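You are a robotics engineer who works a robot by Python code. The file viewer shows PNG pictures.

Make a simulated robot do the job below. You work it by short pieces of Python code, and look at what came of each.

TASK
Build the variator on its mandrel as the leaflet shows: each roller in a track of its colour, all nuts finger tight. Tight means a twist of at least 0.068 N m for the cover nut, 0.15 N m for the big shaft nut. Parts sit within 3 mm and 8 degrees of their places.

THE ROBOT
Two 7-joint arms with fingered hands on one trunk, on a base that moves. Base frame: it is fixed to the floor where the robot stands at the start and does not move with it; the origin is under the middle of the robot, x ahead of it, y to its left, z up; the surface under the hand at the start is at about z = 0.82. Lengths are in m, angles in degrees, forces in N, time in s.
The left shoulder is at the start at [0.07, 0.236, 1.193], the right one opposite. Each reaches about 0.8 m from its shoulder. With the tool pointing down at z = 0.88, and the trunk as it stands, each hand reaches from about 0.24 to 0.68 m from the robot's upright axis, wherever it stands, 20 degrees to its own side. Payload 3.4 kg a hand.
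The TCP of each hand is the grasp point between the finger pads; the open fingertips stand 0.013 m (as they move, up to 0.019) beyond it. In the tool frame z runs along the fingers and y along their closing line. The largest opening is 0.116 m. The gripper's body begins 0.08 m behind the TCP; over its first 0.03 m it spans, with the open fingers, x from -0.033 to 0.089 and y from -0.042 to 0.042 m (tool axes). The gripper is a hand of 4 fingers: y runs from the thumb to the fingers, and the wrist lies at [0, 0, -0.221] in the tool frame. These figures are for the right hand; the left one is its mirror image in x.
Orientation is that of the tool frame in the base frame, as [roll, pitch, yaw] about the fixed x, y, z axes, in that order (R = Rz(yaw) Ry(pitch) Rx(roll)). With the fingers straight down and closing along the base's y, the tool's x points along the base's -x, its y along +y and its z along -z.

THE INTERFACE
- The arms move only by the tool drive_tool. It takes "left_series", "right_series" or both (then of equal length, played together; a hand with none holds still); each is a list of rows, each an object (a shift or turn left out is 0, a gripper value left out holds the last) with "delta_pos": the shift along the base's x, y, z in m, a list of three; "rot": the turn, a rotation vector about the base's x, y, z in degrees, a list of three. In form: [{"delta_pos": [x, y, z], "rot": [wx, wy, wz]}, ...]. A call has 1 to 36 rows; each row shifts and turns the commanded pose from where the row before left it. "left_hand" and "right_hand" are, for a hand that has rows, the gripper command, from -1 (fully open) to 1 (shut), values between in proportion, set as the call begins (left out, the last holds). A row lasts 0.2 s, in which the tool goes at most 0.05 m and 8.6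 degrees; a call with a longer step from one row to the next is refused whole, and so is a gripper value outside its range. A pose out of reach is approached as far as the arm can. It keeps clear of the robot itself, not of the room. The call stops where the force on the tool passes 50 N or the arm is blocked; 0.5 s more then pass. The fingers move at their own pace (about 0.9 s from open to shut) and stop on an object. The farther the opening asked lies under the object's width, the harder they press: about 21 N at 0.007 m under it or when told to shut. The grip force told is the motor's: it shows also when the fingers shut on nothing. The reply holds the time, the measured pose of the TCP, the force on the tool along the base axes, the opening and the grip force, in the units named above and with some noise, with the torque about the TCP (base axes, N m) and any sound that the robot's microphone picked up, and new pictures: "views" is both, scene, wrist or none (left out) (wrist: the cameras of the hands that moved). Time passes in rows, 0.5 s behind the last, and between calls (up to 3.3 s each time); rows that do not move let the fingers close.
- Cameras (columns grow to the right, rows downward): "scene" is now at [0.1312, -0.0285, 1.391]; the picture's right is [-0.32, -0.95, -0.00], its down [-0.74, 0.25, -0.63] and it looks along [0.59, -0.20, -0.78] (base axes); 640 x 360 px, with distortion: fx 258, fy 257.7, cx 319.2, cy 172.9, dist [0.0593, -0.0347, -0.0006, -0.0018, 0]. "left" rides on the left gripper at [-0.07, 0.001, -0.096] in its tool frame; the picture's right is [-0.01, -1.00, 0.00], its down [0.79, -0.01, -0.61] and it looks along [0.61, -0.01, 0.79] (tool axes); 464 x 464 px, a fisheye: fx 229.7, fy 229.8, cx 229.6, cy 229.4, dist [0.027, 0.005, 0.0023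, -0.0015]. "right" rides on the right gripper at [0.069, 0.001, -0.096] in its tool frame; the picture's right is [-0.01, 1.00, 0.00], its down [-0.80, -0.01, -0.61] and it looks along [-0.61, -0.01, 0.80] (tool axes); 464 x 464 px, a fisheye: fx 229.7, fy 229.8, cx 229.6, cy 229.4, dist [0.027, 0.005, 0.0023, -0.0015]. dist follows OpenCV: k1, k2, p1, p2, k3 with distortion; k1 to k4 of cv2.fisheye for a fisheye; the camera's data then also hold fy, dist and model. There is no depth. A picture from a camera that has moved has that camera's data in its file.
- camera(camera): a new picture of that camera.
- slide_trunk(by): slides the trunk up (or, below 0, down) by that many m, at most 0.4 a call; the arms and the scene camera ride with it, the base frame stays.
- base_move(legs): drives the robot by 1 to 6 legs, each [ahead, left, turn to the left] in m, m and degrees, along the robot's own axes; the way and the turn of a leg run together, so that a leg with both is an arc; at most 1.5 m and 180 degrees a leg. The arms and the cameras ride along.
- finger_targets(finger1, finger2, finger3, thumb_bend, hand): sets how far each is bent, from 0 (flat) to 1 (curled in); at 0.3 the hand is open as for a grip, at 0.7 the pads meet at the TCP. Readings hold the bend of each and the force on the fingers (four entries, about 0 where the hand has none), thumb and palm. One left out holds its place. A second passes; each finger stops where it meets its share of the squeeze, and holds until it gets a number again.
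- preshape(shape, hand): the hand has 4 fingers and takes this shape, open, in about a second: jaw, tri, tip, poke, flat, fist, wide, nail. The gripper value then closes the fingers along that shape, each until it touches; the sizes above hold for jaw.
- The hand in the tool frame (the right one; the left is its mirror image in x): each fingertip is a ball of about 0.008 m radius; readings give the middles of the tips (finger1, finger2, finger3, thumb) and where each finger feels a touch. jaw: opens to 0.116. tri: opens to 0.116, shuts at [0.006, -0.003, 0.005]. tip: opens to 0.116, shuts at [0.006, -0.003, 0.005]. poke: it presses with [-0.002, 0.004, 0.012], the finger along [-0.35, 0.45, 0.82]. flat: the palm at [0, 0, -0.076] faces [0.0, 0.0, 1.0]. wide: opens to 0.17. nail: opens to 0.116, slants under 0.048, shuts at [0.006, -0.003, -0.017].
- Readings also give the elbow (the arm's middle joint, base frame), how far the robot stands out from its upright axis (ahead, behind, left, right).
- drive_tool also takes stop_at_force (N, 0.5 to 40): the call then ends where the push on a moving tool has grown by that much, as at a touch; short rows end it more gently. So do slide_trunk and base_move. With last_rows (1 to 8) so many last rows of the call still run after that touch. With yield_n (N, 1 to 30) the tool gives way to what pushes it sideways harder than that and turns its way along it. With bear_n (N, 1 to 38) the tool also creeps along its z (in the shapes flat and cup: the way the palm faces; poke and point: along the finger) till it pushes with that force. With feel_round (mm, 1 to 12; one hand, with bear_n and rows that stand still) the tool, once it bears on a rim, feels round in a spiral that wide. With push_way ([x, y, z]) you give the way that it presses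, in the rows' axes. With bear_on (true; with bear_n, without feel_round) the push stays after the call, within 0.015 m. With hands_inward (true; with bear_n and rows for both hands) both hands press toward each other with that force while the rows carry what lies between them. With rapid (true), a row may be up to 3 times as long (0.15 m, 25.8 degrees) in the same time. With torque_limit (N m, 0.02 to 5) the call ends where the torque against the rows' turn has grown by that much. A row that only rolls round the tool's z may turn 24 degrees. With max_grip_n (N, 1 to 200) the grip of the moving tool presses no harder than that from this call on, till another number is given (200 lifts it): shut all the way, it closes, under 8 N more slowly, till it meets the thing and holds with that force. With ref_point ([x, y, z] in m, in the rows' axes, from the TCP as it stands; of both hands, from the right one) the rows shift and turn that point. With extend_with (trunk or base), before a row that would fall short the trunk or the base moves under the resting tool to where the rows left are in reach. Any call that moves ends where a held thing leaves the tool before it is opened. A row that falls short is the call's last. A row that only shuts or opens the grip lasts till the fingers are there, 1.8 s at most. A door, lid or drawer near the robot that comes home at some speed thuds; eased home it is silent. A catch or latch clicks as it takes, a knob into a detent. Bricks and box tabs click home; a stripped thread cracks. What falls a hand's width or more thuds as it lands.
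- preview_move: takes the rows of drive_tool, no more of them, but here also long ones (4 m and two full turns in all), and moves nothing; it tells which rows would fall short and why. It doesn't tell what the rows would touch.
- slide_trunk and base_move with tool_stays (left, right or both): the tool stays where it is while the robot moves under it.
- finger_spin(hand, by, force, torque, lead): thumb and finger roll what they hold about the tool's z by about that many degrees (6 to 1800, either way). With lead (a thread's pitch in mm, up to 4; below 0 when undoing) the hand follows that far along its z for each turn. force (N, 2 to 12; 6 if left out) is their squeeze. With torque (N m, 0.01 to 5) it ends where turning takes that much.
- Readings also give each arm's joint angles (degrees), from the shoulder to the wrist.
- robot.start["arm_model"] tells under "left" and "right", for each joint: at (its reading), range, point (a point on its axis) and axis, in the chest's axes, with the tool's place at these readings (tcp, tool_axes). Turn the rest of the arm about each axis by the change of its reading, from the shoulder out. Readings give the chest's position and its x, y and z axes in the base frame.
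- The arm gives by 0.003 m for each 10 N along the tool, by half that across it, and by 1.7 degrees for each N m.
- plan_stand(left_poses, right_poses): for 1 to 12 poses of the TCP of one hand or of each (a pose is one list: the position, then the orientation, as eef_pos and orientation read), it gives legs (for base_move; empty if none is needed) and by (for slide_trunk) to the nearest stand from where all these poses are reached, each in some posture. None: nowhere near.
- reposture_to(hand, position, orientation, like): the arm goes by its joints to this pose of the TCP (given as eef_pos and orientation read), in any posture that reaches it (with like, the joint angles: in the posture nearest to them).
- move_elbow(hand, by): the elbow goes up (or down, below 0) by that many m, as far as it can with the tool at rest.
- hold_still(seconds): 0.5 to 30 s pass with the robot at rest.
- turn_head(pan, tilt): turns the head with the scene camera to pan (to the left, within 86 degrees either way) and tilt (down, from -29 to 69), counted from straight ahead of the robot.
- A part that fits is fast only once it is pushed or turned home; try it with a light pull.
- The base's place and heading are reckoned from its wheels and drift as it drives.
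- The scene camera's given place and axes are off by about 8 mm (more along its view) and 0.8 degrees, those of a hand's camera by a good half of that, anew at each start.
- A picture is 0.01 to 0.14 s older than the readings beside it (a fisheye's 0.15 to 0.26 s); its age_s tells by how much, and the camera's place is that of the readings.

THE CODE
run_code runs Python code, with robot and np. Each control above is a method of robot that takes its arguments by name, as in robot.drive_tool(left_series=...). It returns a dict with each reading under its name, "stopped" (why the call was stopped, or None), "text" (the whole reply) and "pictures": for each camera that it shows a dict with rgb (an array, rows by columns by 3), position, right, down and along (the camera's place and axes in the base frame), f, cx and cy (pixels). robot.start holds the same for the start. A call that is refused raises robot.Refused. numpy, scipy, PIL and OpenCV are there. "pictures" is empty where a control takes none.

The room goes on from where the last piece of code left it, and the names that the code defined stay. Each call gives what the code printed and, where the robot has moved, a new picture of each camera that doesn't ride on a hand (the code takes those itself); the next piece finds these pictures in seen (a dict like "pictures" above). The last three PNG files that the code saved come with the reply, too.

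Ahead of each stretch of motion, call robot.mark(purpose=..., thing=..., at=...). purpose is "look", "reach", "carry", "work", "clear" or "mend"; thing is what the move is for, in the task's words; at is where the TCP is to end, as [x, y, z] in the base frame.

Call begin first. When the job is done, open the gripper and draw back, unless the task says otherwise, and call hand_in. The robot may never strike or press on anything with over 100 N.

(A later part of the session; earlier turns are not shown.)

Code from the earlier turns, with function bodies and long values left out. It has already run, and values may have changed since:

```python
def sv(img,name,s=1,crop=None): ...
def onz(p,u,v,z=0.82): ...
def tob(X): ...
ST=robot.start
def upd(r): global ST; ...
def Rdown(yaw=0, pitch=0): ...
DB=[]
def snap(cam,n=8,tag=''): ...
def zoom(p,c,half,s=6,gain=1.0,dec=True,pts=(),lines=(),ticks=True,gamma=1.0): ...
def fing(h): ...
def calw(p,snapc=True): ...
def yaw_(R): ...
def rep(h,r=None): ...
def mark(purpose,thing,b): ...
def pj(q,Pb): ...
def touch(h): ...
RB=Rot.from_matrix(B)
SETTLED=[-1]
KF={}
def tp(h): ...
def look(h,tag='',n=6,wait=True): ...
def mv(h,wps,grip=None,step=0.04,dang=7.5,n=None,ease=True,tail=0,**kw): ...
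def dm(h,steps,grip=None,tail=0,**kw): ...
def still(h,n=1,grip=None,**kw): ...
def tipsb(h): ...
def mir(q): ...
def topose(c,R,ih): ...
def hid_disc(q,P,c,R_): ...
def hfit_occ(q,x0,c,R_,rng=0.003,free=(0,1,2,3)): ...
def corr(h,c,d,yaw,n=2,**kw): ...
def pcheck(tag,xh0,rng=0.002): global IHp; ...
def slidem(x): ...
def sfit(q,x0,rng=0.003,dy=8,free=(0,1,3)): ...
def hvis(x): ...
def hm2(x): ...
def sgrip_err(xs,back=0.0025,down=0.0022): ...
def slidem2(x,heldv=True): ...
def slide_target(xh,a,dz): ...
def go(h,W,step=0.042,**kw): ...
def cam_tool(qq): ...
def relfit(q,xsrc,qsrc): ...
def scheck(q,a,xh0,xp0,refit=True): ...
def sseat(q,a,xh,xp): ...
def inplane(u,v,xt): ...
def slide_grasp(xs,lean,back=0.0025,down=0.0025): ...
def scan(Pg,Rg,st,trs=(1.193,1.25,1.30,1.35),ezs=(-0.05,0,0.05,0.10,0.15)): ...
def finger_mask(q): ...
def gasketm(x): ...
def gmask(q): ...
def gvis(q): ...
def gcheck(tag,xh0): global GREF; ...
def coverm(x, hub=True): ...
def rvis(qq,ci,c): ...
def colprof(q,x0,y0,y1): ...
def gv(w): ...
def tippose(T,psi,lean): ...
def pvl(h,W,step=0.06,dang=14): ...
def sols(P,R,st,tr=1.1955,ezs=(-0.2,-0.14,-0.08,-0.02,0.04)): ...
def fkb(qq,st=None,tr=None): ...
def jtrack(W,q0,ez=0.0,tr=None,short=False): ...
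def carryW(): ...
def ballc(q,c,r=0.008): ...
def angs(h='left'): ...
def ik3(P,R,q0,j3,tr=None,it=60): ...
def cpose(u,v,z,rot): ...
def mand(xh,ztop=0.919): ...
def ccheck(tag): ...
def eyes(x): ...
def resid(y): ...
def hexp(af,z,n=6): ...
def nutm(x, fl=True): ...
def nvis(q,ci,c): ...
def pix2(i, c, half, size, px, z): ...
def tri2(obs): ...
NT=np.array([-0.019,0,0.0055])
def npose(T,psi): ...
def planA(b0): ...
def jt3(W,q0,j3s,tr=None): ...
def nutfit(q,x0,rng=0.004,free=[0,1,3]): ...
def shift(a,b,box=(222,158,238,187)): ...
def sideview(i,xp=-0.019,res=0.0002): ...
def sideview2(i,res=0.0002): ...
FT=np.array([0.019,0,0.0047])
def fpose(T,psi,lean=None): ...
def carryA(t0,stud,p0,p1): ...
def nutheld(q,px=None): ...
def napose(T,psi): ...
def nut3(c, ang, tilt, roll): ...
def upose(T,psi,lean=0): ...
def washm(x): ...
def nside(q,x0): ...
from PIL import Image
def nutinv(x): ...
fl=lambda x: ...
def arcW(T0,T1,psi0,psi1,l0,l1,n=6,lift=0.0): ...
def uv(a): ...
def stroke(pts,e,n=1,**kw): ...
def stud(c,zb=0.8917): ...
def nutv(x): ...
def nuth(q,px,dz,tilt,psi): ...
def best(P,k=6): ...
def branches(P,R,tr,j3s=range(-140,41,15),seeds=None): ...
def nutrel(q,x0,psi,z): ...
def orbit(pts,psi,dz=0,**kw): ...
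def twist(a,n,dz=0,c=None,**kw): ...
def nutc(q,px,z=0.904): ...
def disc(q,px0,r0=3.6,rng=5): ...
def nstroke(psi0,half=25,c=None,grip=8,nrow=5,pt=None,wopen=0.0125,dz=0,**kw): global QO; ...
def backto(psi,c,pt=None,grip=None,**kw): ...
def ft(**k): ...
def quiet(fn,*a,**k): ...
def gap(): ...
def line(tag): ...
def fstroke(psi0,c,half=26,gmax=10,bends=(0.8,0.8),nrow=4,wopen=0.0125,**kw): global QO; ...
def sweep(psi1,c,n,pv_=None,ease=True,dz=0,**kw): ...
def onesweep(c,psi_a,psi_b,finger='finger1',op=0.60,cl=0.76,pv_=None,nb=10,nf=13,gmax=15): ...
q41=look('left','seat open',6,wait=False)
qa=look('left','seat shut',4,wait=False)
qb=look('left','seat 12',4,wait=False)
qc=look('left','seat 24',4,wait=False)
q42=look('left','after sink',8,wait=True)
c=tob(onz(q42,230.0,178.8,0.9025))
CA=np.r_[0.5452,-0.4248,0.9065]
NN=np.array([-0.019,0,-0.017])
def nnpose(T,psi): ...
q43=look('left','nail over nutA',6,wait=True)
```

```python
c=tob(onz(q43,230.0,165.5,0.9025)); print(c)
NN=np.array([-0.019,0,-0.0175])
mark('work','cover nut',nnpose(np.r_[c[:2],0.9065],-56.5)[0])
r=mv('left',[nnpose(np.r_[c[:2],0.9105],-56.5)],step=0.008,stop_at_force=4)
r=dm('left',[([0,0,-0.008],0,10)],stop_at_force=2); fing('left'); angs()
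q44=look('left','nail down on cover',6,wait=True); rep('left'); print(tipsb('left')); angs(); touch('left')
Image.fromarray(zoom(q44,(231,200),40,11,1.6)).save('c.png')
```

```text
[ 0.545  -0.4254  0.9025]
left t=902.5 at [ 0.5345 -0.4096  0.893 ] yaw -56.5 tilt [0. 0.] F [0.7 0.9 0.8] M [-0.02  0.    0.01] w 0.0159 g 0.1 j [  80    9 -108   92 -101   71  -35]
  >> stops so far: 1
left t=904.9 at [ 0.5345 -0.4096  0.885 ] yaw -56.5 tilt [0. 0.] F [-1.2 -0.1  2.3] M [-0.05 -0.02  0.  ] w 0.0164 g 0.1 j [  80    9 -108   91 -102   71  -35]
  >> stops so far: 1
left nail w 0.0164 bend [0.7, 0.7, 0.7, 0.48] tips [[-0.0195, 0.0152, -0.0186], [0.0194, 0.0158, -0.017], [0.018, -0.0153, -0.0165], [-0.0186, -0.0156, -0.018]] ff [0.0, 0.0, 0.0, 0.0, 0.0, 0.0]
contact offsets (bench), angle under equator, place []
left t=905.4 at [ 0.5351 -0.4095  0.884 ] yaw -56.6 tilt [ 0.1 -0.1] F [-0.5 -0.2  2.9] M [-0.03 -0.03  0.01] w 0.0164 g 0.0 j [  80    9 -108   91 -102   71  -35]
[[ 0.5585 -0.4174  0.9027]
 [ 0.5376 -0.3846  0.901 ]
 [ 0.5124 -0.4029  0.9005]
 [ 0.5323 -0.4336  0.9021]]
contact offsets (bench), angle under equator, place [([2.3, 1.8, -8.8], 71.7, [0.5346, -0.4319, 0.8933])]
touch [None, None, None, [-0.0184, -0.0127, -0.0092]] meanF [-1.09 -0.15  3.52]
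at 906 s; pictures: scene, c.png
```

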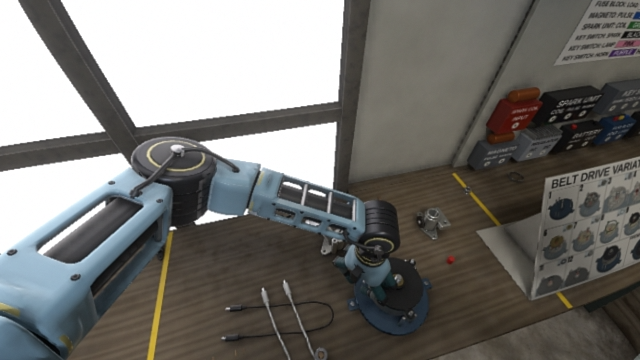

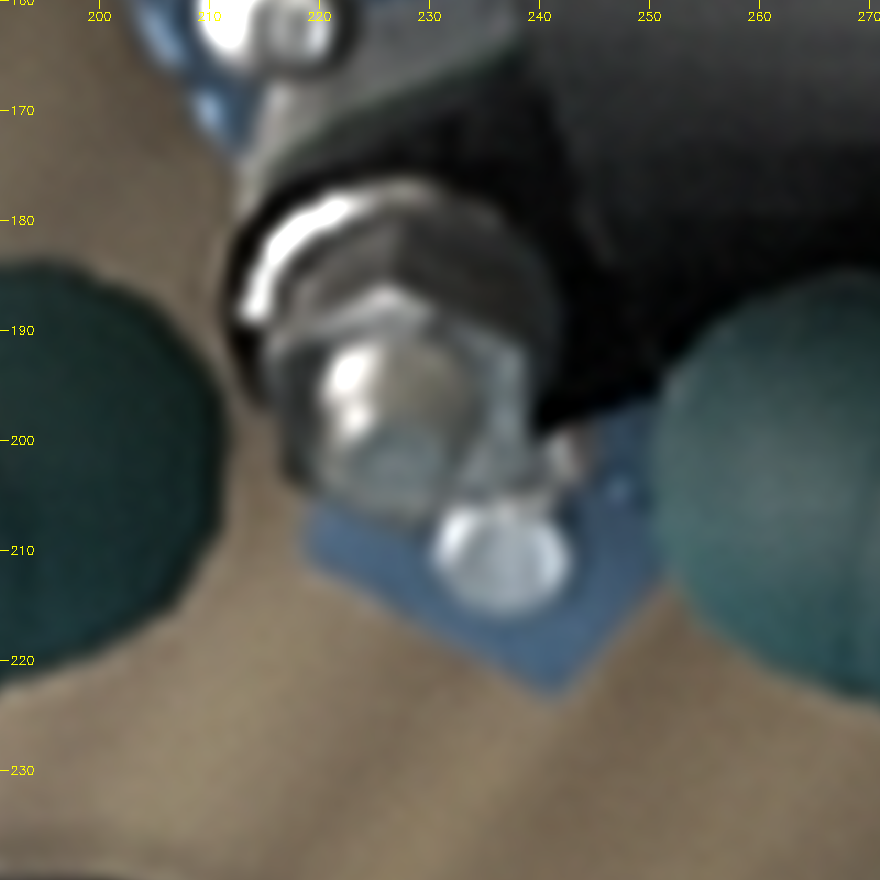

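```python
r=dm('left',[(0.0016*uv(33.5)+[0,0,0.0027],0,2)])
r=still('left',3,grip=1.0,max_grip_n=5); fing('left'); angs(); print(tipsb('left'))
q45=look('left','nail pinch',6,wait=False)
Image.fromarray(np.hstack([zoom(x,(231,198),32,11,1.8) for x in (q44,q45)])).save('c.png')
```

```text
left t=909.8 at [ 0.5364 -0.4086  0.8867] yaw -56.6 tilt [ 0.1 -0.1] F [-0.2  0.6 -0.8] M [ 0.   -0.01  0.  ] w 0.0159 g 0.1 j [  80    9 -108   92 -101   71  -35]
  >> stops so far: 1
left t=911.0 at [ 0.5364 -0.4086  0.8867] yaw -56.6 tilt [ 0.1 -0.1] F [ 0.2 -0.6  2. ] M [-0.01 -0.    0.02] w 0.0006 g 5.3 j [  80    9 -108   92 -101   71  -35]
  >> stops so far: 1
left nail w 0.0006 bend [0.75, 0.77, 0.77, 0.51] tips [[-0.0191, 0.0081, -0.0169], [0.0198, 0.0063, -0.0192], [0.0194, -0.0056, -0.0185], [-0.0175, -0.0088, -0.0183]] ff [4.9, 0.0, 0.0, 0.0, 4.8, 0.0]
contact offsets (bench), angle under equator, place [([-1.3, -3.1, -6.1], 60.9, [0.5524, -0.4232, 0.8976]), ([1.9, 1.0, -9.6], 77.6, [0.5406, -0.4271, 0.8955])]
[[ 0.5537 -0.4201  0.9037]
 [ 0.5307 -0.3886  0.9059]
 [ 0.521  -0.3955  0.9052]
 [ 0.5387 -0.4281  0.9051]]
at 911 s; pictures: scene, c.png
```

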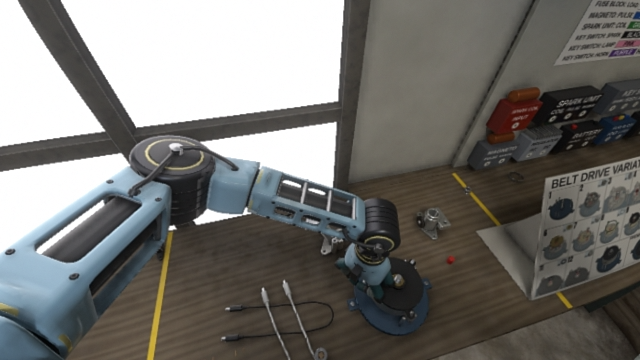

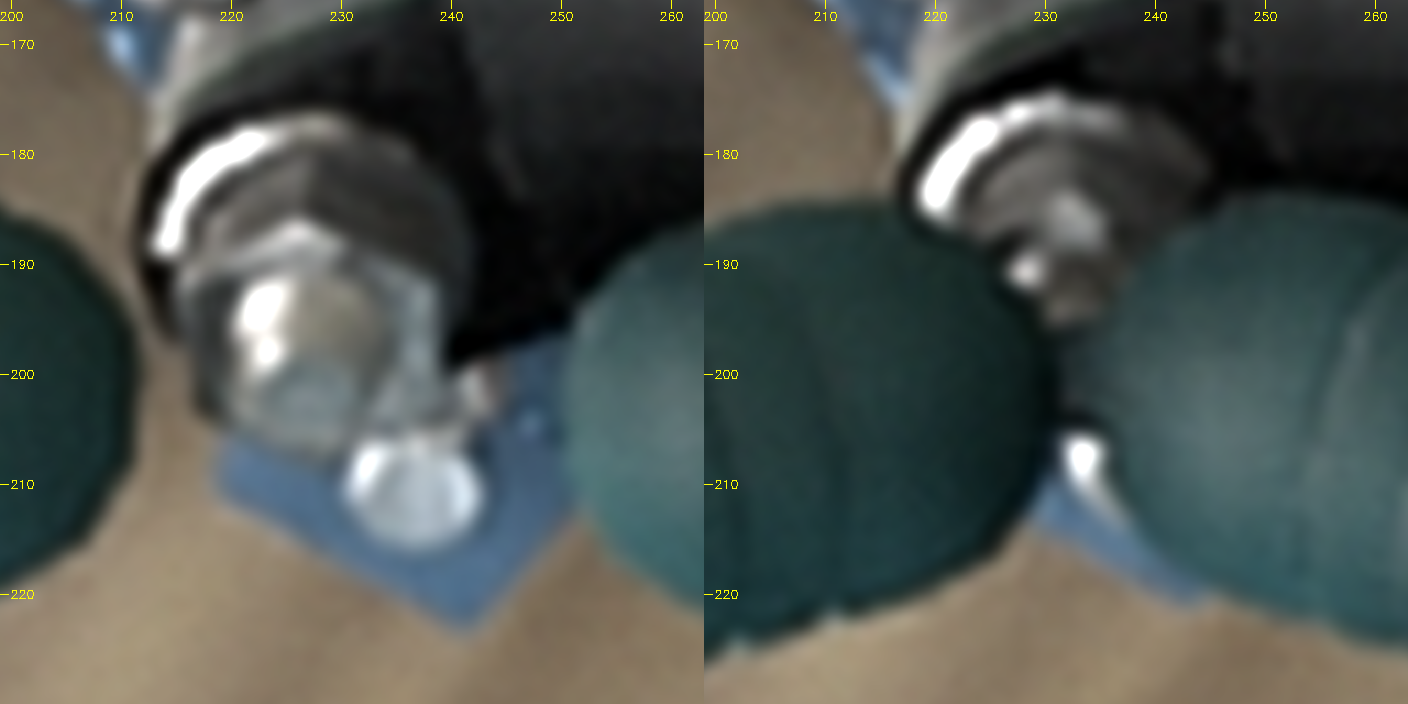

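```python
def line(tag,pt=None):
    pt=NN if pt is None else pt
    T=ST['left_fingertips']; F=ST['left_finger forces']; b,R=tp('left'); Fb=tob(ST['left_contact_force']); M=tob(ST['left_moment']); arm=(RB*R).apply(pt+[0,0,0.008]); Mz=M[2]-np.cross(arm,Fb)[2]
    print(tag,'t %.1f'%ST['t'],'yaw %.0f'%yaw_(R),'raw z %.4f'%ST['left_eef_pos'][2],'ff %.1f %.1f g %.1f'%(F[0],F[4],ST['left_gripper_force']),'y %.1f %.1f z %.1f %.1f'%(T[0][1]*1e3,T[3][1]*1e3,T[0][2]*1e3,T[3][2]*1e3),'F',np.round(Fb,1),'Mz@nut %.3f'%Mz,ST['stopped'] or ''); return Mz
QS=[q45]
for k in range(2):
    r=quiet(sweep,-30,None,4,NN,ease=False,by=True,max_grip_n=8); line('turn'); QS.append(look('left','nail turn',4,wait=False))
    if r['stopped'] or ST['left_finger forces'][0]<2: break
Image.fromarray(np.hstack([zoom(x,(231,192),24,12,1.8) for x in QS])).save('c.png')
```

```text
turn t 912.4 yaw -87 raw z 0.8858 ff 6.3 7.5 g 8.4 y 8.1 -8.4 z -16.9 -18.4 F [-1.7 -1.1  0.7] Mz@nut 0.033 
turn t 913.8 yaw -116 raw z 0.8856 ff 6.0 8.7 g 7.4 y 8.1 -8.4 z -16.9 -18.4 F [-1.6  2.4  1.9] Mz@nut 0.006
at 914 s; pictures: scene, c.png
```

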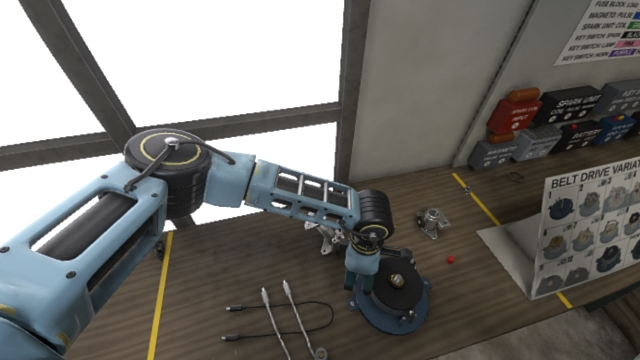

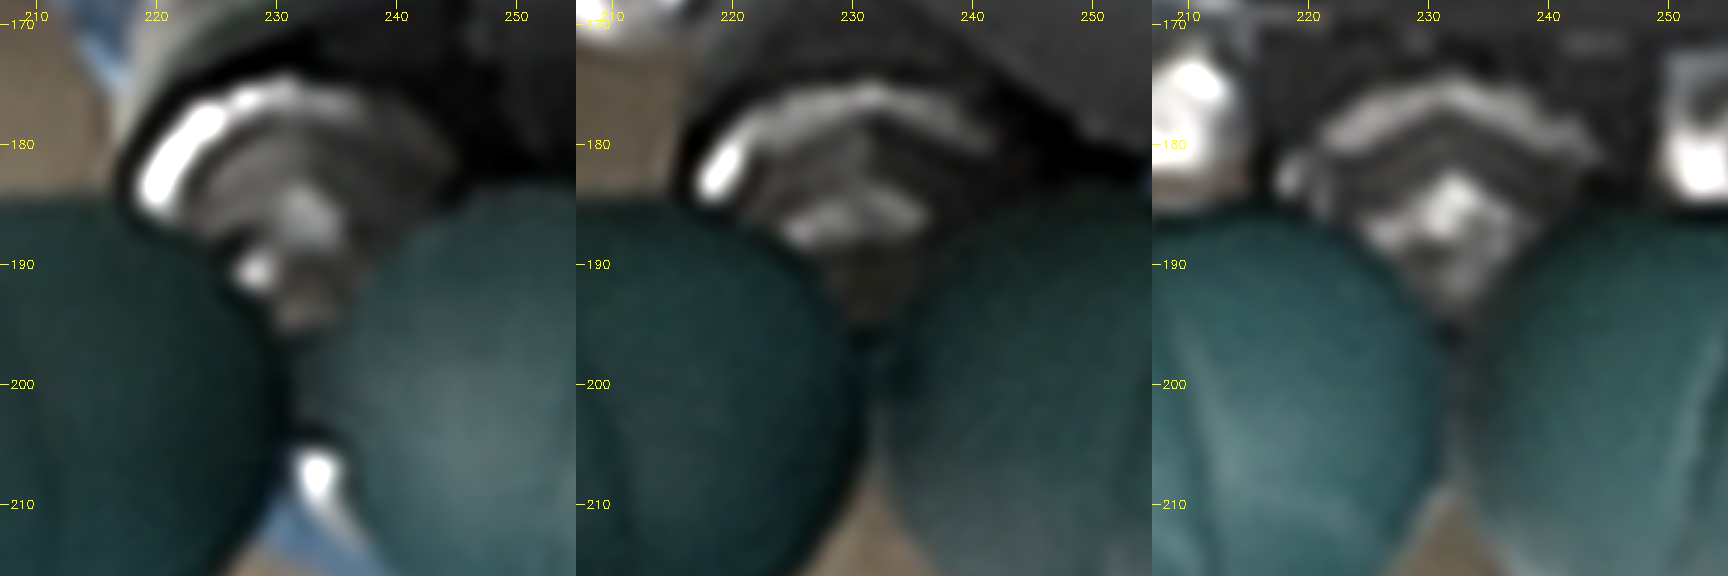

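```python
import inspect
mark('work','cover nut',[0.5452,-0.425,0.886])
for k in range(2):
    quiet(sweep,-30,None,4,NN,ease=False,by=True); line('x')
p=look('left','nutA',6)
Image.fromarray(zoom(p,(231,196),45,9,1.3)).save('/tmp/a.png')
print(ST['left_joint angles'])
```

```text
x t 915.2 yaw -146 raw z 0.8869 ff 5.4 10.2 g 8.4 y 6.3 -6.4 z -20.4 -19.3 F [-1.6  1.3  5.1] Mz@nut 0.008 
x t 916.6 yaw -176 raw z 0.8857 ff 4.9 12.2 g 8.3 y 6.3 -6.4 z -20.4 -19.0 F [-1.8  4.3  4.5] Mz@nut 0.003 
[82.5, 6.1, -110.4, 82.8, -94.5, 68.2, -162.7]
at 917 s; pictures: scene, a.png
```

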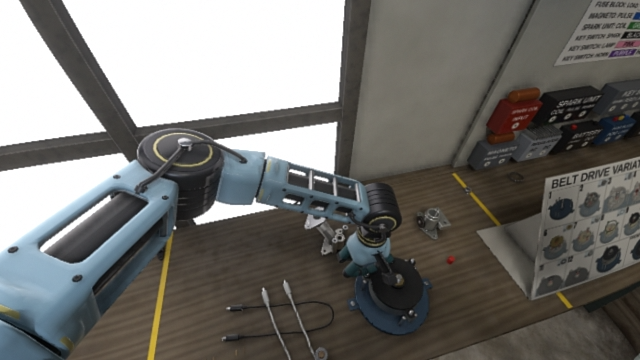

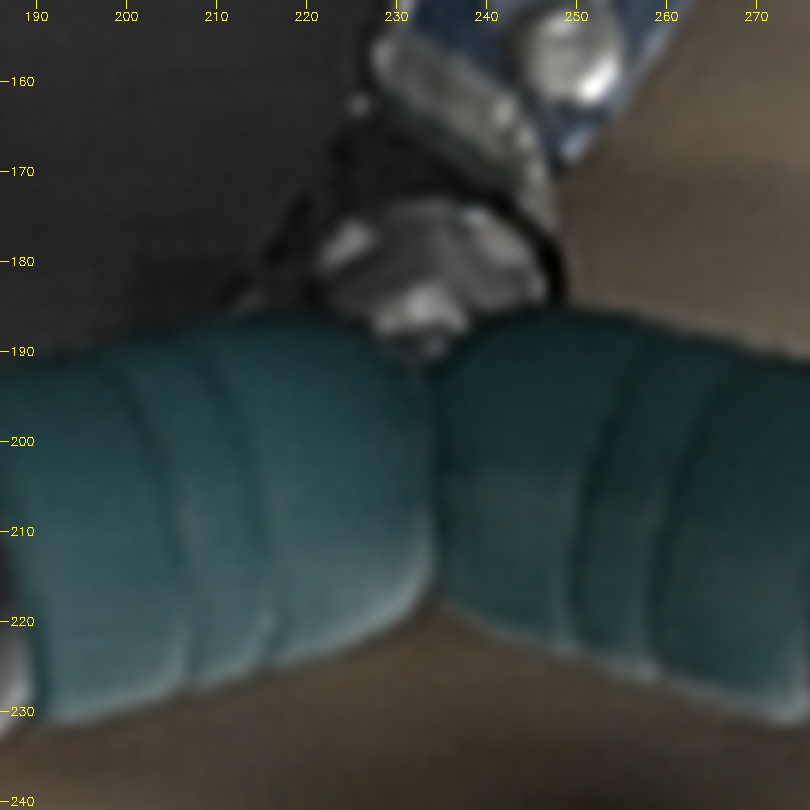

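```python
quiet(still,'left',3,gv(0.016),max_grip_n=200); line('open')
p=look('left','nutA',8)
Image.fromarray(zoom(p,(231,196),45,9,1.3)).save('/tmp/a.png')
print(len(DB)); 
for d in DB[-8:]: print(d['id'],d['tag'],d['cam'],d['st']['t'],np.round(d['st']['left_orientation'],0))
b,R=tp('left'); print(b,b+(RB*R).apply(NN))
```

```text
open t 919.3 yaw -177 raw z 0.8857 ff 0.0 0.0 g 0.1 y 15.3 -16.1 z -18.2 -16.5 F [ 0.2  0.5 -0.2] Mz@nut -0.001 
361
353 after sink left 895.4 [180.   0.  21.]
354 nail over nutA left 901.0 [-180.   -1.  110.]
355 nail down on cover left 905.4 [-180.    0.  110.]
356 nail pinch left 911.0 [180.   0. 110.]
357 nail turn left 912.4 [-180.    0.   81.]
358 nail turn left 913.8 [-180.    0.   51.]
359 nutA left 917.1 [-180.    1.  -10.]
360 nutA left 919.8 [-180.    1.  -10.]
[ 0.5656 -0.4238  0.8864] [ 0.5468 -0.425   0.9041]
at 920 s; pictures: scene, a.png
```

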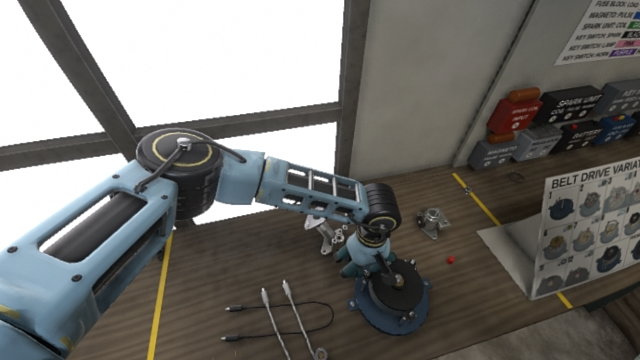

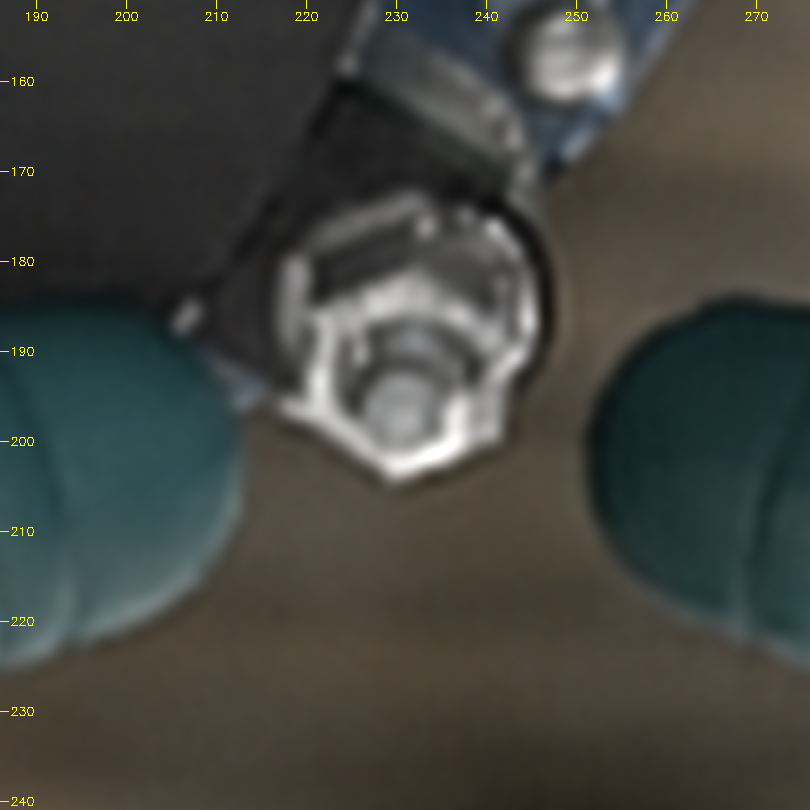

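```python
ims=[zoom(calw(DB[i]),(231,196),36,6,1.3) for i in (354,355,356,357,358,360)]
Image.fromarray(np.vstack([np.hstack(ims[:3]),np.hstack(ims[3:])])).save('/tmp/a.png')
for i in range(354,361):
    s=DB[i]['st']; print(i,s['left_eef_pos'],s['left_fingertips'],s['left_finger forces'],s['left_bend'],s.get('left_touch'))
```

```text
354 [0.4162, -0.5176, 0.9169] [[-0.0195, 0.0152, -0.0186], [0.0194, 0.0158, -0.017], [0.018, -0.0153, -0.0165], [-0.0185, -0.0161, -0.0171]] [0.0, 0.0, 0.1, 0.0, 0.0, 0.0] [0.7, 0.7, 0.7, 0.48] None
355 [0.419, -0.5197, 0.8829] [[-0.0195, 0.0152, -0.0186], [0.0194, 0.0158, -0.017], [0.018, -0.0153, -0.0165], [-0.0186, -0.0156, -0.018]] [0.1, 0.1, 0.1, 0.0, 1.2, 0.1] [0.7, 0.7, 0.7, 0.48] [None, None, None, [-0.0184, -0.0127, -0.0092]]
356 [0.4199, -0.5207, 0.8866] [[-0.0191, 0.0081, -0.0169], [0.0198, 0.0063, -0.0192], [0.0194, -0.0056, -0.0185], [-0.0175, -0.0088, -0.0183]] [4.9, 0.0, 0.0, 0.0, 4.8, 0.0] [0.75, 0.77, 0.77, 0.51] [[-0.021, 0.0053, -0.0108], None, None, [-0.0177, -0.0067, -0.0087]]
357 [0.4284, -0.5176, 0.8858] [[-0.0191, 0.0081, -0.0169], [0.0192, 0.0051, -0.0188], [0.0189, -0.0031, -0.0193], [-0.0189, -0.0084, -0.0184]] [6.3, 0.0, 0.1, 0.0, 7.5, 0.1] [0.75, 0.77, 0.78, 0.53] [[-0.0217, 0.0052, -0.0095], None, None, [-0.0176, -0.0058, -0.0091]]
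358 [0.4371, -0.5223, 0.8856] [[-0.0191, 0.0081, -0.0169], [0.0192, 0.0051, -0.0188], [0.0189, -0.0031, -0.0193], [-0.0189, -0.0084, -0.0184]] [6.0, 0.0, 0.0, 0.0, 8.7, 0.1] [0.75, 0.77, 0.78, 0.53] [[-0.0206, 0.0051, -0.0103], None, None, [-0.0189, -0.0052, -0.0092]]
359 [0.4447, -0.5413, 0.8857] [[-0.0192, 0.0063, -0.0204], [0.0192, 0.0051, -0.0188], [0.0189, -0.0031, -0.0193], [-0.0178, -0.0077, -0.0189]] [4.8, 0.0, 0.0, 0.0, 12.3, 0.0] [0.77, 0.77, 0.78, 0.53] [[-0.0192, 0.0025, -0.0117], None, None, [-0.0191, -0.0024, -0.0115]]
360 [0.4447, -0.5413, 0.8857] [[-0.0184, 0.0153, -0.0182], [0.0197, 0.0163, -0.0171], [0.0196, -0.0158, -0.0183], [-0.0179, -0.0161, -0.0165]] [0.0, 0.1, 0.0, 0.1, 0.0, 0.1] [0.71, 0.7, 0.7, 0.48] None
at 920 s; pictures: a.png
```

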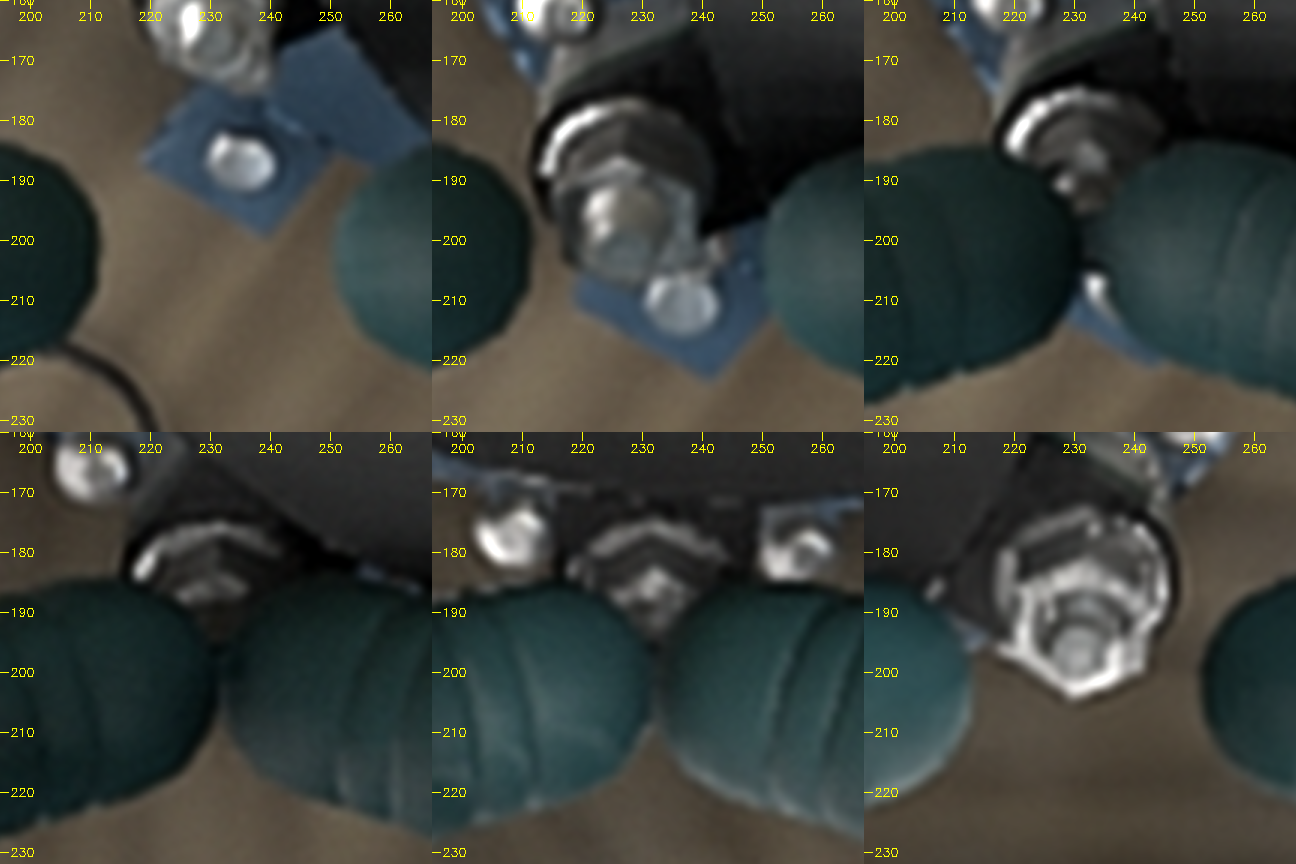

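```python
rs=[robot.camera(camera='left') for _ in range(6)]
print(rs[0].keys())
for r in rs: print(r.get('t'),r.get('left_moment'),r.get('left_contact_force'))
print(rs[0]['text'][:1500])
```

```text
dict_keys(['stopped', 'text', 'taken', 'pictures'])
None None None
None None None
None None None
None None None
None None None
None None None
taken
at 920 s; pictures: none, as the robot has not moved
```

```python
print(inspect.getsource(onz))
c=onz(p,(231.3,193.3),0.8985); print(c, onz(p,(230.7,196.5),0.902))
b,R=tp('left'); print(b+(RB*R).apply(NN))
```

```text
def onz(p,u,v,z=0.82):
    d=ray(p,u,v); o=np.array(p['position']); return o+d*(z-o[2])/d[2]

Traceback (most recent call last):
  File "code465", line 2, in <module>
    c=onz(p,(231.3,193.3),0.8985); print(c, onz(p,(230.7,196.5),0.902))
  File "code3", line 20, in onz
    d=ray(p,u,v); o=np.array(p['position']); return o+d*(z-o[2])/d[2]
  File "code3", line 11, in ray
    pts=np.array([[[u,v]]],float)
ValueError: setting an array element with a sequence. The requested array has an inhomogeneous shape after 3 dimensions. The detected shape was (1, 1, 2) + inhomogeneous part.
at 920 s; pictures: none, as the robot has not moved
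```

```python
p=calw(DB[360])
def onb(p,u,v,z):
    x=np.array([0.545,-0.425])
    from scipy.optimize import least_squares
    return np.r_[least_squares(lambda x:pj(p,np.r_[x,z])[0]-[u,v],x).x,z]
print(onb(p,231.3,193.3,0.8985),onb(p,230.7,196.5,0.902))
b,R=tp('left'); print(b+(RB*R).apply(NN))
```

```text
[ 0.5462 -0.4253  0.8985] [ 0.5459 -0.4256  0.902 ]
[ 0.5468 -0.425   0.9041]
at 920 s; pictures: none, as the robot has not moved
```

```python
CA=np.array([0.5456,-0.4251,0.9036])
quiet(backto,-57,CA,NN); line('back')
quiet(still,'left',2,1.0,max_grip_n=5); line('shut')
ims=[]
p=snap('left',4,'nutA shut'); ims.append(zoom(p,(231,190),30,6,1.4))
for k in range(2):
    quiet(sweep,-30,None,3,NN,ease=False,by=True); line('x')
    p=snap('left',4,'nutA turn'); ims.append(zoom(p,(231,190),30,6,1.4)); print(ST.get('left_touch'))
Image.fromarray(np.hstack(ims)).save('/tmp/a.png')
```

```text
back t 921.9 yaw -57 raw z 0.8842 ff 0.1 0.0 g 0.1 y 15.3 -15.5 z -18.2 -18.0 F [-0.5 -0.4  1.7] Mz@nut -0.007 
shut t 923.1 yaw -57 raw z 0.8844 ff 6.1 6.3 g 4.8 y 7.2 -7.9 z -16.5 -16.4 F [-0.8  0.2  3.4] Mz@nut -0.010 
Traceback (most recent call last):
  File "code438", line 2, in quiet
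    with contextlib.redirect_stdout(io.StringIO()): return fn(*a,**k)
                                                           ~~^^^^^^^^
  File "code444", line 9, in sweep
    return dm('left',[(rz(arm,a*s[k+1])-rz(arm,a*s[k])+sh*(g[k+1]-g[k]),a*(s[k+1]-s[k]),1) for k in range(n)],**kw)
  File "code65", line 70, in dm
    r=dt(**k,**kw); rep(h,r); extra(r); return r
  File "code65", line 39, in dt
    r=upd(robot.drive_tool(**k))
          ~~~~~~~~~~~~~~~~^^^^^
Refused: row 1 steps farther than a row can; nothing moved
at 923 s; pictures: scene
```

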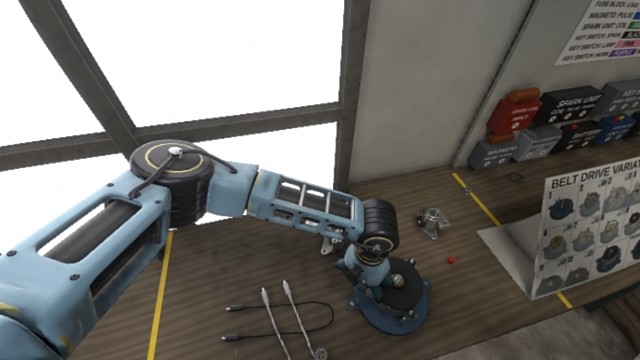

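```python
for k in range(2):
    quiet(sweep,-30,None,4,NN,ease=False,by=True); line('x')
    p=snap('left',4,'nutA turn'); ims.append(zoom(p,(231,190),30,6,1.4)); print(ST.get('left_touch'))
    if ST['left_fingertips'][0][1]-ST['left_fingertips'][3][1]<0.0135: break
Image.fromarray(np.hstack(ims)).save('/tmp/a.png')
```

```text
x t 924.7 yaw -87 raw z 0.8864 ff 0.5 0.1 g 4.6 y 9.1 -7.9 z -17.3 -16.4 F [-0.3  0.7  3.4] Mz@nut -0.005 
[[-0.0179, 0.0033, -0.0131], None, None, None]
x t 926.2 yaw -117 raw z 0.8867 ff 0.1 0.1 g 5.1 y 7.0 -7.9 z -17.4 -16.5 F [-2.4  2.8  5.8] Mz@nut 0.024 
None
at 926 s; pictures: scene, a.png
```

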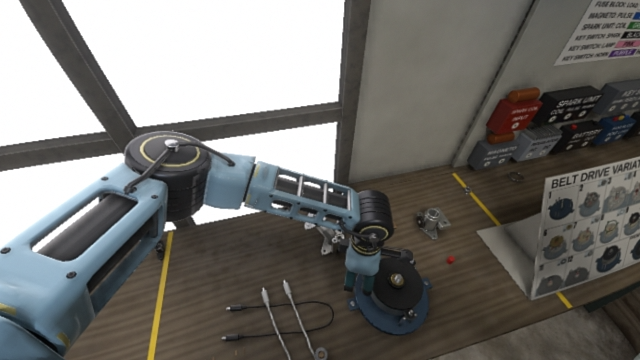

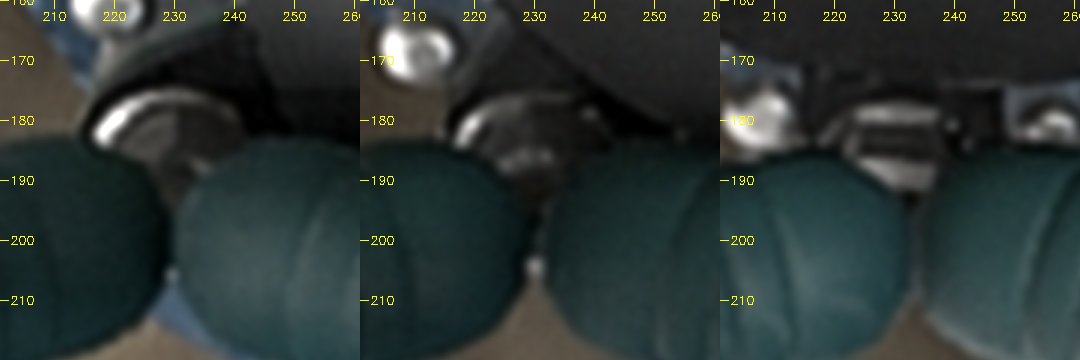

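```python
print(ST['text'][:900])
for d in DB[-3:]:
    s=d['st']; print(s['t'],s['left_eef_pos'],s['left_fingertips'],s['left_finger forces'],s['left_bend'],s.get('left_touch'),s['left_width'],s['left_gripper_force'])
p=DB[-1]
Image.fromarray(zoom(p,(231,215),110,4,1.5)).save('/tmp/a.png')
```

```text
t: 926.2
left_eef_pos: [0.4362, -0.5238, 0.8867]
left_orientation: [180.0, 0.6, 50.0]
left_contact_force: [-1.6, 3.3, 5.8]
left_moment: [-0.13, 0.07, -0.04]
left_width: 0.0001
left_gripper_force: 5.1
left_shape: nail
left_bend: [0.76, 0.75, 0.75, 0.53]
left_finger forces: [0.1, 0.1, 0.1, 0.0, 0.1, 0.1]
left_fingertips: [[-0.0188, 0.007, -0.0174], [0.0193, 0.0072, -0.0162], [0.019, -0.0082, -0.0169], [-0.0175, -0.0079, -0.0165]]
left_joint angles: [81.3, 9.8, -109.2, 89.5, -98.9, 68.8, -99.3]
left_elbow: [0.5553, -0.2629, 1.2182]
right_eef_pos: [0.1275, -0.7048, 1.1304]
right_orientation: [-179.7, 0.2, -172.2]
right_contact_force: [-0.2, -0.1, 0.8]
right_moment: [-0.01, 0.01, -0.02]
right_width: 0.0099
right_gripper_force: 0.0
right_shape: fingers
right_bend: [0.85, 0.0, 0.12, 0.56]
right_finger forces: [0.0, 0.0, 0.0, 0.1, 0.0, 0.1]
right_fingertips: [[0.019, -0.013, -0.0147], [-0.0191, 
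923.1 [0.4193, -0.5194, 0.8844] [[-0.0184, 0.0072, -0.0165], [0.0192, 0.0052, -0.0182], [0.0191, -0.006, -0.0178], [-0.0181, -0.0079, -0.0164]] [6.1, 0.0, 0.1, 0.0, 6.3, 0.1] [0.75, 0.77, 0.76, 0.54] [[-0.0194, 0.0063, -0.0087], None, None, [-0.0196, -0.0036, -0.01]] 0.0001 4.8
924.7 [0.4279, -0.5195, 0.8864] [[-0.0186, 0.0091, -0.0173], [0.0189, 0.0052, -0.0171], [0.0188, -0.0074, -0.017], [-0.0181, -0.0079, -0.0164]] [0.5, 0.0, 0.1, 0.0, 0.1, 0.0] [0.75, 0.76, 0.75, 0.53] [[-0.0179, 0.0033, -0.0131], None, None, None] 0.0001 4.6
926.2 [0.4362, -0.5238, 0.8867] [[-0.0188, 0.007, -0.0174], [0.0193, 0.0072, -0.0162], [0.019, -0.0082, -0.0169], [-0.0175, -0.0079, -0.0165]] [0.1, 0.1, 0.1, 0.0, 0.1, 0.1] [0.76, 0.75, 0.75, 0.53] None 0.0001 5.1
at 926 s; pictures: a.png
```

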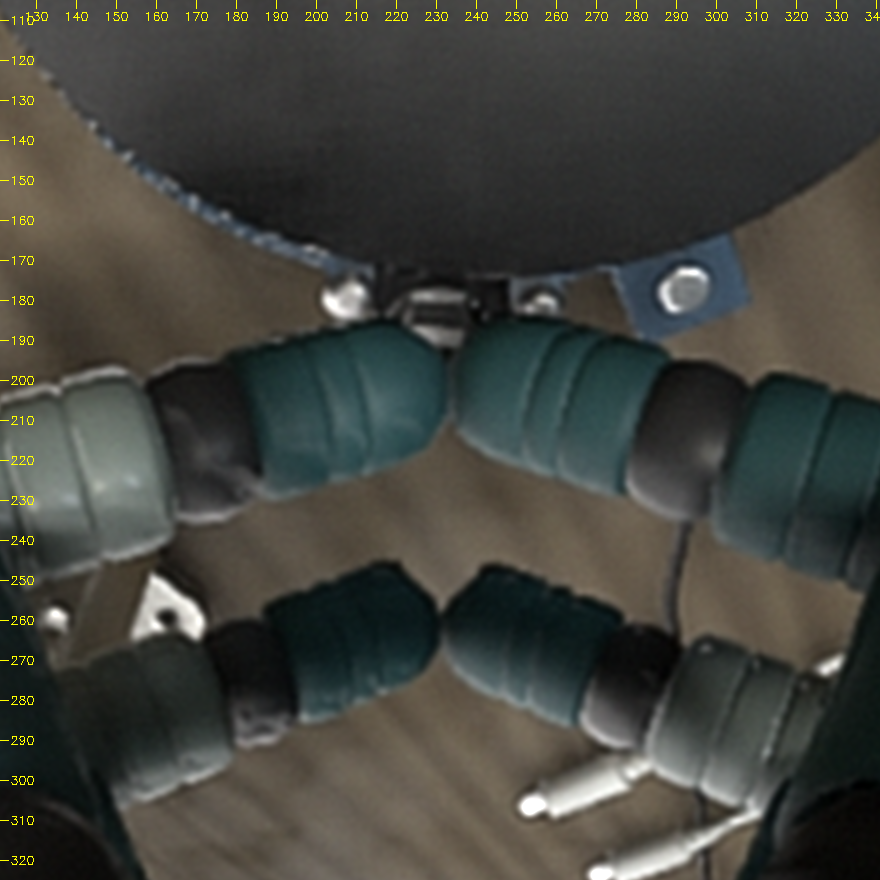

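```python
upd(robot.hold_still(seconds=0.5)); SETTLED[0]=ST['t']; print(ST['text'][:700])
```

```text
t: 926.7
left_eef_pos: [0.4363, -0.5238, 0.8864]
left_orientation: [180.0, 0.7, 49.9]
left_contact_force: [-2.1, 2.0, 6.1]
left_mean force: [-1.52, 1.52, 6.58]
left_moment: [-0.11, 0.05, 0.0]
left_width: 0.0001
left_gripper_force: 4.5
left_shape: nail
left_bend: [0.76, 0.75, 0.75, 0.53]
left_finger forces: [0.4, 0.0, 0.1, 0.1, 0.1, 0.0]
left_fingertips: [[-0.0189, 0.007, -0.0188], [0.0193, 0.0072, -0.0162], [0.019, -0.0082, -0.0169], [-0.0175, -0.0079, -0.0165]]
left_touch: [[-0.0166, 0.003, -0.0104], -, -, -]
left_joint angles: [81.3, 9.9, -109.2, 89.6, -99.0, 68.7, -99.4]
left_elbow: [0.5585, -0.2618, 1.22]
right_eef_pos: [0.1273, -0.7048, 1.1304]
right_orientation: [-179.7, 0.2, -172.2]
r
at 927 s; pictures: scene
```

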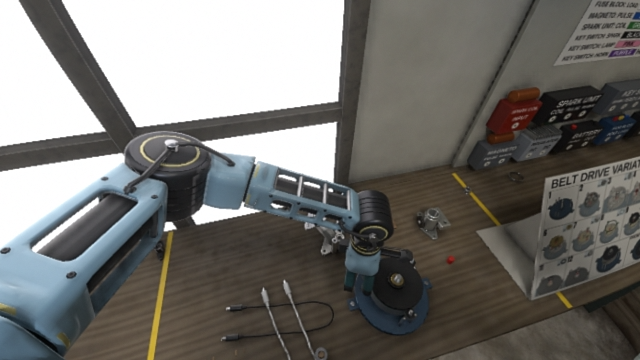

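```python
ims=[zoom(DB[i],(231,184),20,11,2.2,gamma=0.7) for i in (-3,-2,-1)]
Image.fromarray(np.hstack(ims)).save('/tmp/a.png')
for i in range(354,len(DB)):
    s=DB[i]['st']; print(i,s['t'],s['left_eef_pos'][2],s['left_contact_force'],s.get('left_mean force'),s['left_finger forces'])
```

```text
354 901.0 0.9169 [-0.6, -0.1, 1.3] [0.08, 0.14, 0.12] [0.0, 0.0, 0.1, 0.0, 0.0, 0.0]
355 905.4 0.8829 [-0.5, -0.1, 2.9] [-1.09, 0.13, 3.52] [0.1, 0.1, 0.1, 0.0, 1.2, 0.1]
356 911.0 0.8866 [0.1, -0.6, 2.0] [-0.01, -0.05, 1.12] [4.9, 0.0, 0.0, 0.0, 4.8, 0.0]
357 912.4 0.8858 [-1.9, -0.6, 0.7] None [6.3, 0.0, 0.1, 0.0, 7.5, 0.1]
358 913.8 0.8856 [-0.9, 2.7, 1.9] None [6.0, 0.0, 0.0, 0.0, 8.7, 0.1]
359 917.1 0.8857 [-0.8, 4.8, 4.2] [-0.45, 4.49, 4.52] [4.8, 0.0, 0.0, 0.0, 12.3, 0.0]
360 919.8 0.8857 [0.4, -0.8, -0.4] [0.3, 0.04, 0.09] [0.0, 0.1, 0.0, 0.1, 0.0, 0.1]
361 923.1 0.8844 [-0.7, 0.4, 3.4] [-0.86, 0.68, 2.78] [6.1, 0.0, 0.1, 0.0, 6.3, 0.1]
362 924.7 0.8864 [-0.1, 0.8, 3.4] None [0.5, 0.0, 0.1, 0.0, 0.1, 0.0]
363 926.2 0.8867 [-1.6, 3.3, 5.8] None [0.1, 0.1, 0.1, 0.0, 0.1, 0.1]
at 927 s; pictures: a.png
```

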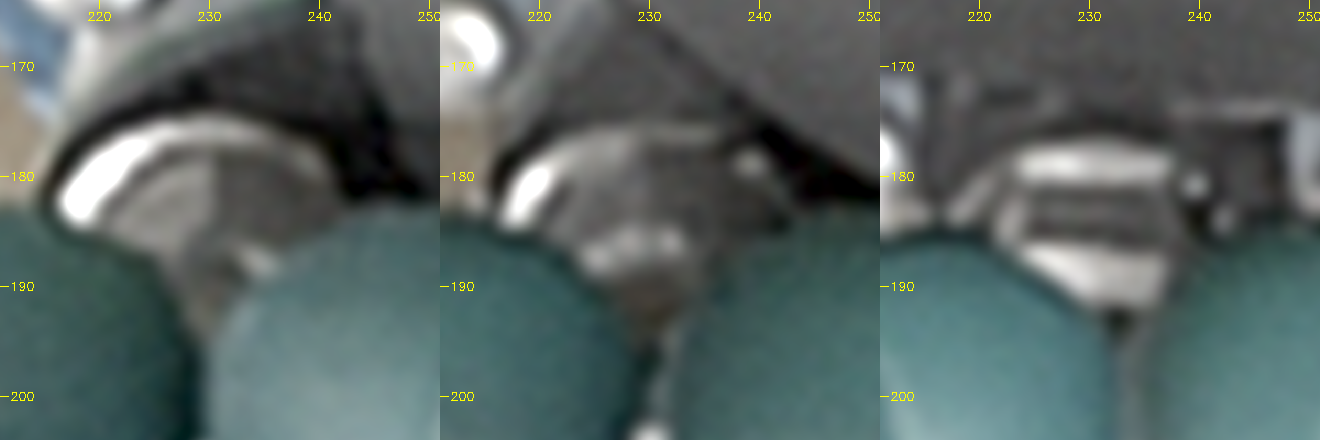

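```python
for d in DB[318:354]:
    s=d['st']
    if d['cam']!='left': continue
    T=np.array(s['left_fingertips']); 
    print(d['id'],d['tag'][:22].ljust(22),s['t'],s['left_shape'],'yaw %.0f'%((s['left_orientation'][2]-166.5+180)%360-180),'z %.4f'%s['left_eef_pos'][2],'ballz %.4f %.4f'%(s['left_eef_pos'][2]-T[0,2],s['left_eef_pos'][2]-T[3,2]),'y %.1f %.1f'%(T[0,1]*1e3,T[3,1]*1e3),'ff',s['left_finger forces'][0],s['left_finger forces'][4],'Fz',s['left_contact_force'][2],s.get('left_touch'))
print(NT,FT,NN)
```

```text
319 ref                    790.6 tip yaw -146 z 0.9067 ballz 0.9010 0.9027 y 10.0 -10.8 ff 7.0 8.1 Fz 0.7 [[-0.0184, 0.0047, 0.0062], None, None, [-0.0181, -0.0061, 0.0059]]
320 open                   792.7 tip yaw -95 z 0.9043 ballz 0.9002 0.9001 y 13.9 -14.6 ff 0.1 0.0 Fz -1.2 None
321 stroke deep            795.0 tip yaw -143 z 0.9032 ballz 0.8982 0.8985 y 10.9 -11.7 ff 5.2 5.0 Fz 1.1 [[-0.019, 0.005, 0.0055], None, None, [-0.0186, -0.0055, 0.005]]
322 open                   797.1 tip yaw -94 z 0.9054 ballz 0.9007 0.9008 y 15.2 -15.7 ff 0.0 0.0 Fz 0.5 None
323 stroke                 799.4 tip yaw -146 z 0.9046 ballz 0.9008 0.9010 y 10.3 -12.1 ff 5.7 6.5 Fz 0.8 [[-0.0183, 0.0042, 0.004], None, None, [-0.0187, -0.0062, 0.0043]]
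324 open                   801.5 tip yaw -94 z 0.9029 ballz 0.8983 0.8989 y 14.0 -14.2 ff 0.0 0.1 Fz 0.0 None
325 stroke                 803.8 tip yaw -146 z 0.9031 ballz 0.8989 0.8978 y 9.7 -10.6 ff 8.2 8.3 Fz -0.2 [[-0.0195, 0.0035, 0.0051], None, None, [-0.0181, -0.0062, 0.0052]]
326 open                   805.9 tip yaw -93 z 0.9046 ballz 0.8999 0.8998 y 14.0 -14.2 ff 0.0 0.4 Fz -0.7 [None, None, None, [-0.0168, -0.007, 0.0056]]
327 stroke                 808.6 tip yaw -146 z 0.9097 ballz 0.9079 0.9067 y 2.8 -9.0 ff 0.0 0.1 Fz 4.1 None
328 after rise             810.4 tip yaw -146 z 0.9094 ballz 0.9048 0.9049 y 14.6 -16.2 ff 0.0 0.1 Fz 0.0 None
329 open                   811.6 tip yaw -94 z 0.9049 ballz 0.9003 0.8999 y 14.6 -15.1 ff 0.1 0.0 Fz -1.0 None
330 ft closed              812.5 fingers yaw -95 z 0.9035 ballz 0.8987 0.9018 y 14.2 -6.6 ff 9.9 15.8 Fz 0.3 [[-0.018, 0.0096, 0.0043], None, None, [-0.018, -0.0015, 0.0023]]
331 half                   814.0 fingers yaw -120 z 0.9035 ballz 0.8987 0.9018 y 14.2 -6.6 ff 10.3 16.8 Fz 0.8 [[-0.0195, 0.0093, 0.0049], None, None, [-0.0178, -0.0007, 0.0008]]
332 open                   817.3 tip yaw -94 z 0.9036 ballz 0.8990 0.8988 y 14.3 -14.9 ff 0.1 0.1 Fz 0.1 None
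333 stroke                 820.6 fingers yaw -145 z 0.9060 ballz 0.9032 0.9040 y 6.9 -3.7 ff 3.8 7.8 Fz 6.4 [[-0.0182, 0.0061, 0.0073], None, None, [-0.0162, -0.0036, 0.0096]]
334 one finger             823.6 fingers yaw -145 z 0.9043 ballz 0.9013 0.8991 y 13.1 -57.1 ff 0.2 0.0 Fz 0.6 None
335 one finger 2           825.6 fingers yaw -145 z 0.9043 ballz 0.8995 0.9160 y 18.7 -91.8 ff 0.0 0.1 Fz -0.2 None
336 swept back             833.1 fingers yaw 76 z 0.9040 ballz 0.8992 0.9157 y 21.7 -91.8 ff 0.1 0.0 Fz -1.5 None
337 one finger on          834.1 fingers yaw 75 z 0.9035 ballz 0.8973 0.9152 y 16.1 -91.8 ff 1.5 0.1 Fz 0.5 [[-0.0182, 0.0101, 0.0063], None, None, None]
338 one finger half        836.5 fingers yaw -30 z 0.9042 ballz 0.8980 0.9159 y 16.1 -91.8 ff 2.8 0.0 Fz 0.1 [[-0.0197, 0.0104, 0.0057], None, None, None]
339 one finger on          837.6 fingers yaw -30 z 0.9045 ballz 0.8983 0.9162 y 16.1 -91.8 ff 3.3 0.0 Fz -0.3 [[-0.0194, 0.0102, 0.0061], None, None, None]
340 one finger 30          838.9 fingers yaw -60 z 0.9043 ballz 0.8987 0.9160 y 15.5 -91.8 ff 2.9 0.0 Fz 0.1 [[-0.0201, 0.0089, 0.0062], None, None, None]
341 sweep end              840.7 fingers yaw -134 z 0.9033 ballz 0.8988 0.9150 y 14.7 -91.8 ff 2.5 0.0 Fz -0.5 [[-0.0206, 0.0088, 0.0047], None, None, None]
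342 sweep end              849.1 fingers yaw -134 z 0.9016 ballz 0.8983 0.9133 y 14.1 -91.8 ff 3.3 0.0 Fz -0.3 [[-0.0201, 0.0076, 0.0034], None, None, None]
343 sweep end              858.3 fingers yaw -134 z 0.9026 ballz 0.8996 0.9143 y 15.1 -91.8 ff 4.4 0.1 Fz -1.0 [[-0.021, 0.0092, 0.0039], None, None, None]
344 sweep end              866.9 fingers yaw -134 z 0.9043 ballz 0.9043 0.9160 y 9.0 -91.8 ff 5.8 0.0 Fz 3.7 [[-0.019, 0.0087, 0.0073], None, None, None]
345 sweep end              875.2 fingers yaw -134 z 0.9024 ballz 0.9028 0.9141 y 8.5 -91.8 ff 4.4 0.0 Fz 1.8 [[-0.0187, 0.0084, 0.006], None, None, None]
346 sweep end              883.7 fingers yaw -134 z 0.9020 ballz 0.9026 0.9137 y 9.0 -91.8 ff 6.8 0.1 Fz 4.6 [[-0.0183, 0.0073, 0.007], None, None, None]
347 finger back            885.1 fingers yaw -134 z 0.8997 ballz 0.8981 0.9114 y 26.2 -91.8 ff 0.0 0.0 Fz -0.1 None
349 seat open              888.8 tip yaw -122 z 0.8988 ballz 0.8944 0.8937 y 14.1 -15.2 ff 0.1 0.0 Fz -0.2 None
350 seat shut              890.5 tip yaw -122 z 0.9046 ballz 0.9026 0.9000 y 3.6 -5.1 ff 0.0 0.1 Fz 43.0 None
351 seat 12                891.7 tip yaw -134 z 0.9058 ballz 0.9030 0.9015 y 4.5 -6.0 ff 1.6 0.2 Fz 11.0 [[-0.0153, 0.0039, 0.0109], None, None, None]
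352 seat 24                893.1 tip yaw -146 z 0.9074 ballz 0.9046 0.9031 y 2.6 -6.0 ff 0.0 0.0 Fz 4.8 None
353 after sink             895.4 tip yaw -146 z 0.9050 ballz 0.8997 0.8994 y 15.7 -16.3 ff 0.1 0.0 Fz 0.9 None
[-0.019   0.      0.0055] [0.019  0.     0.0047] [-0.019   0.     -0.0175]
at 927 s; pictures: none, as the robot has not moved
```

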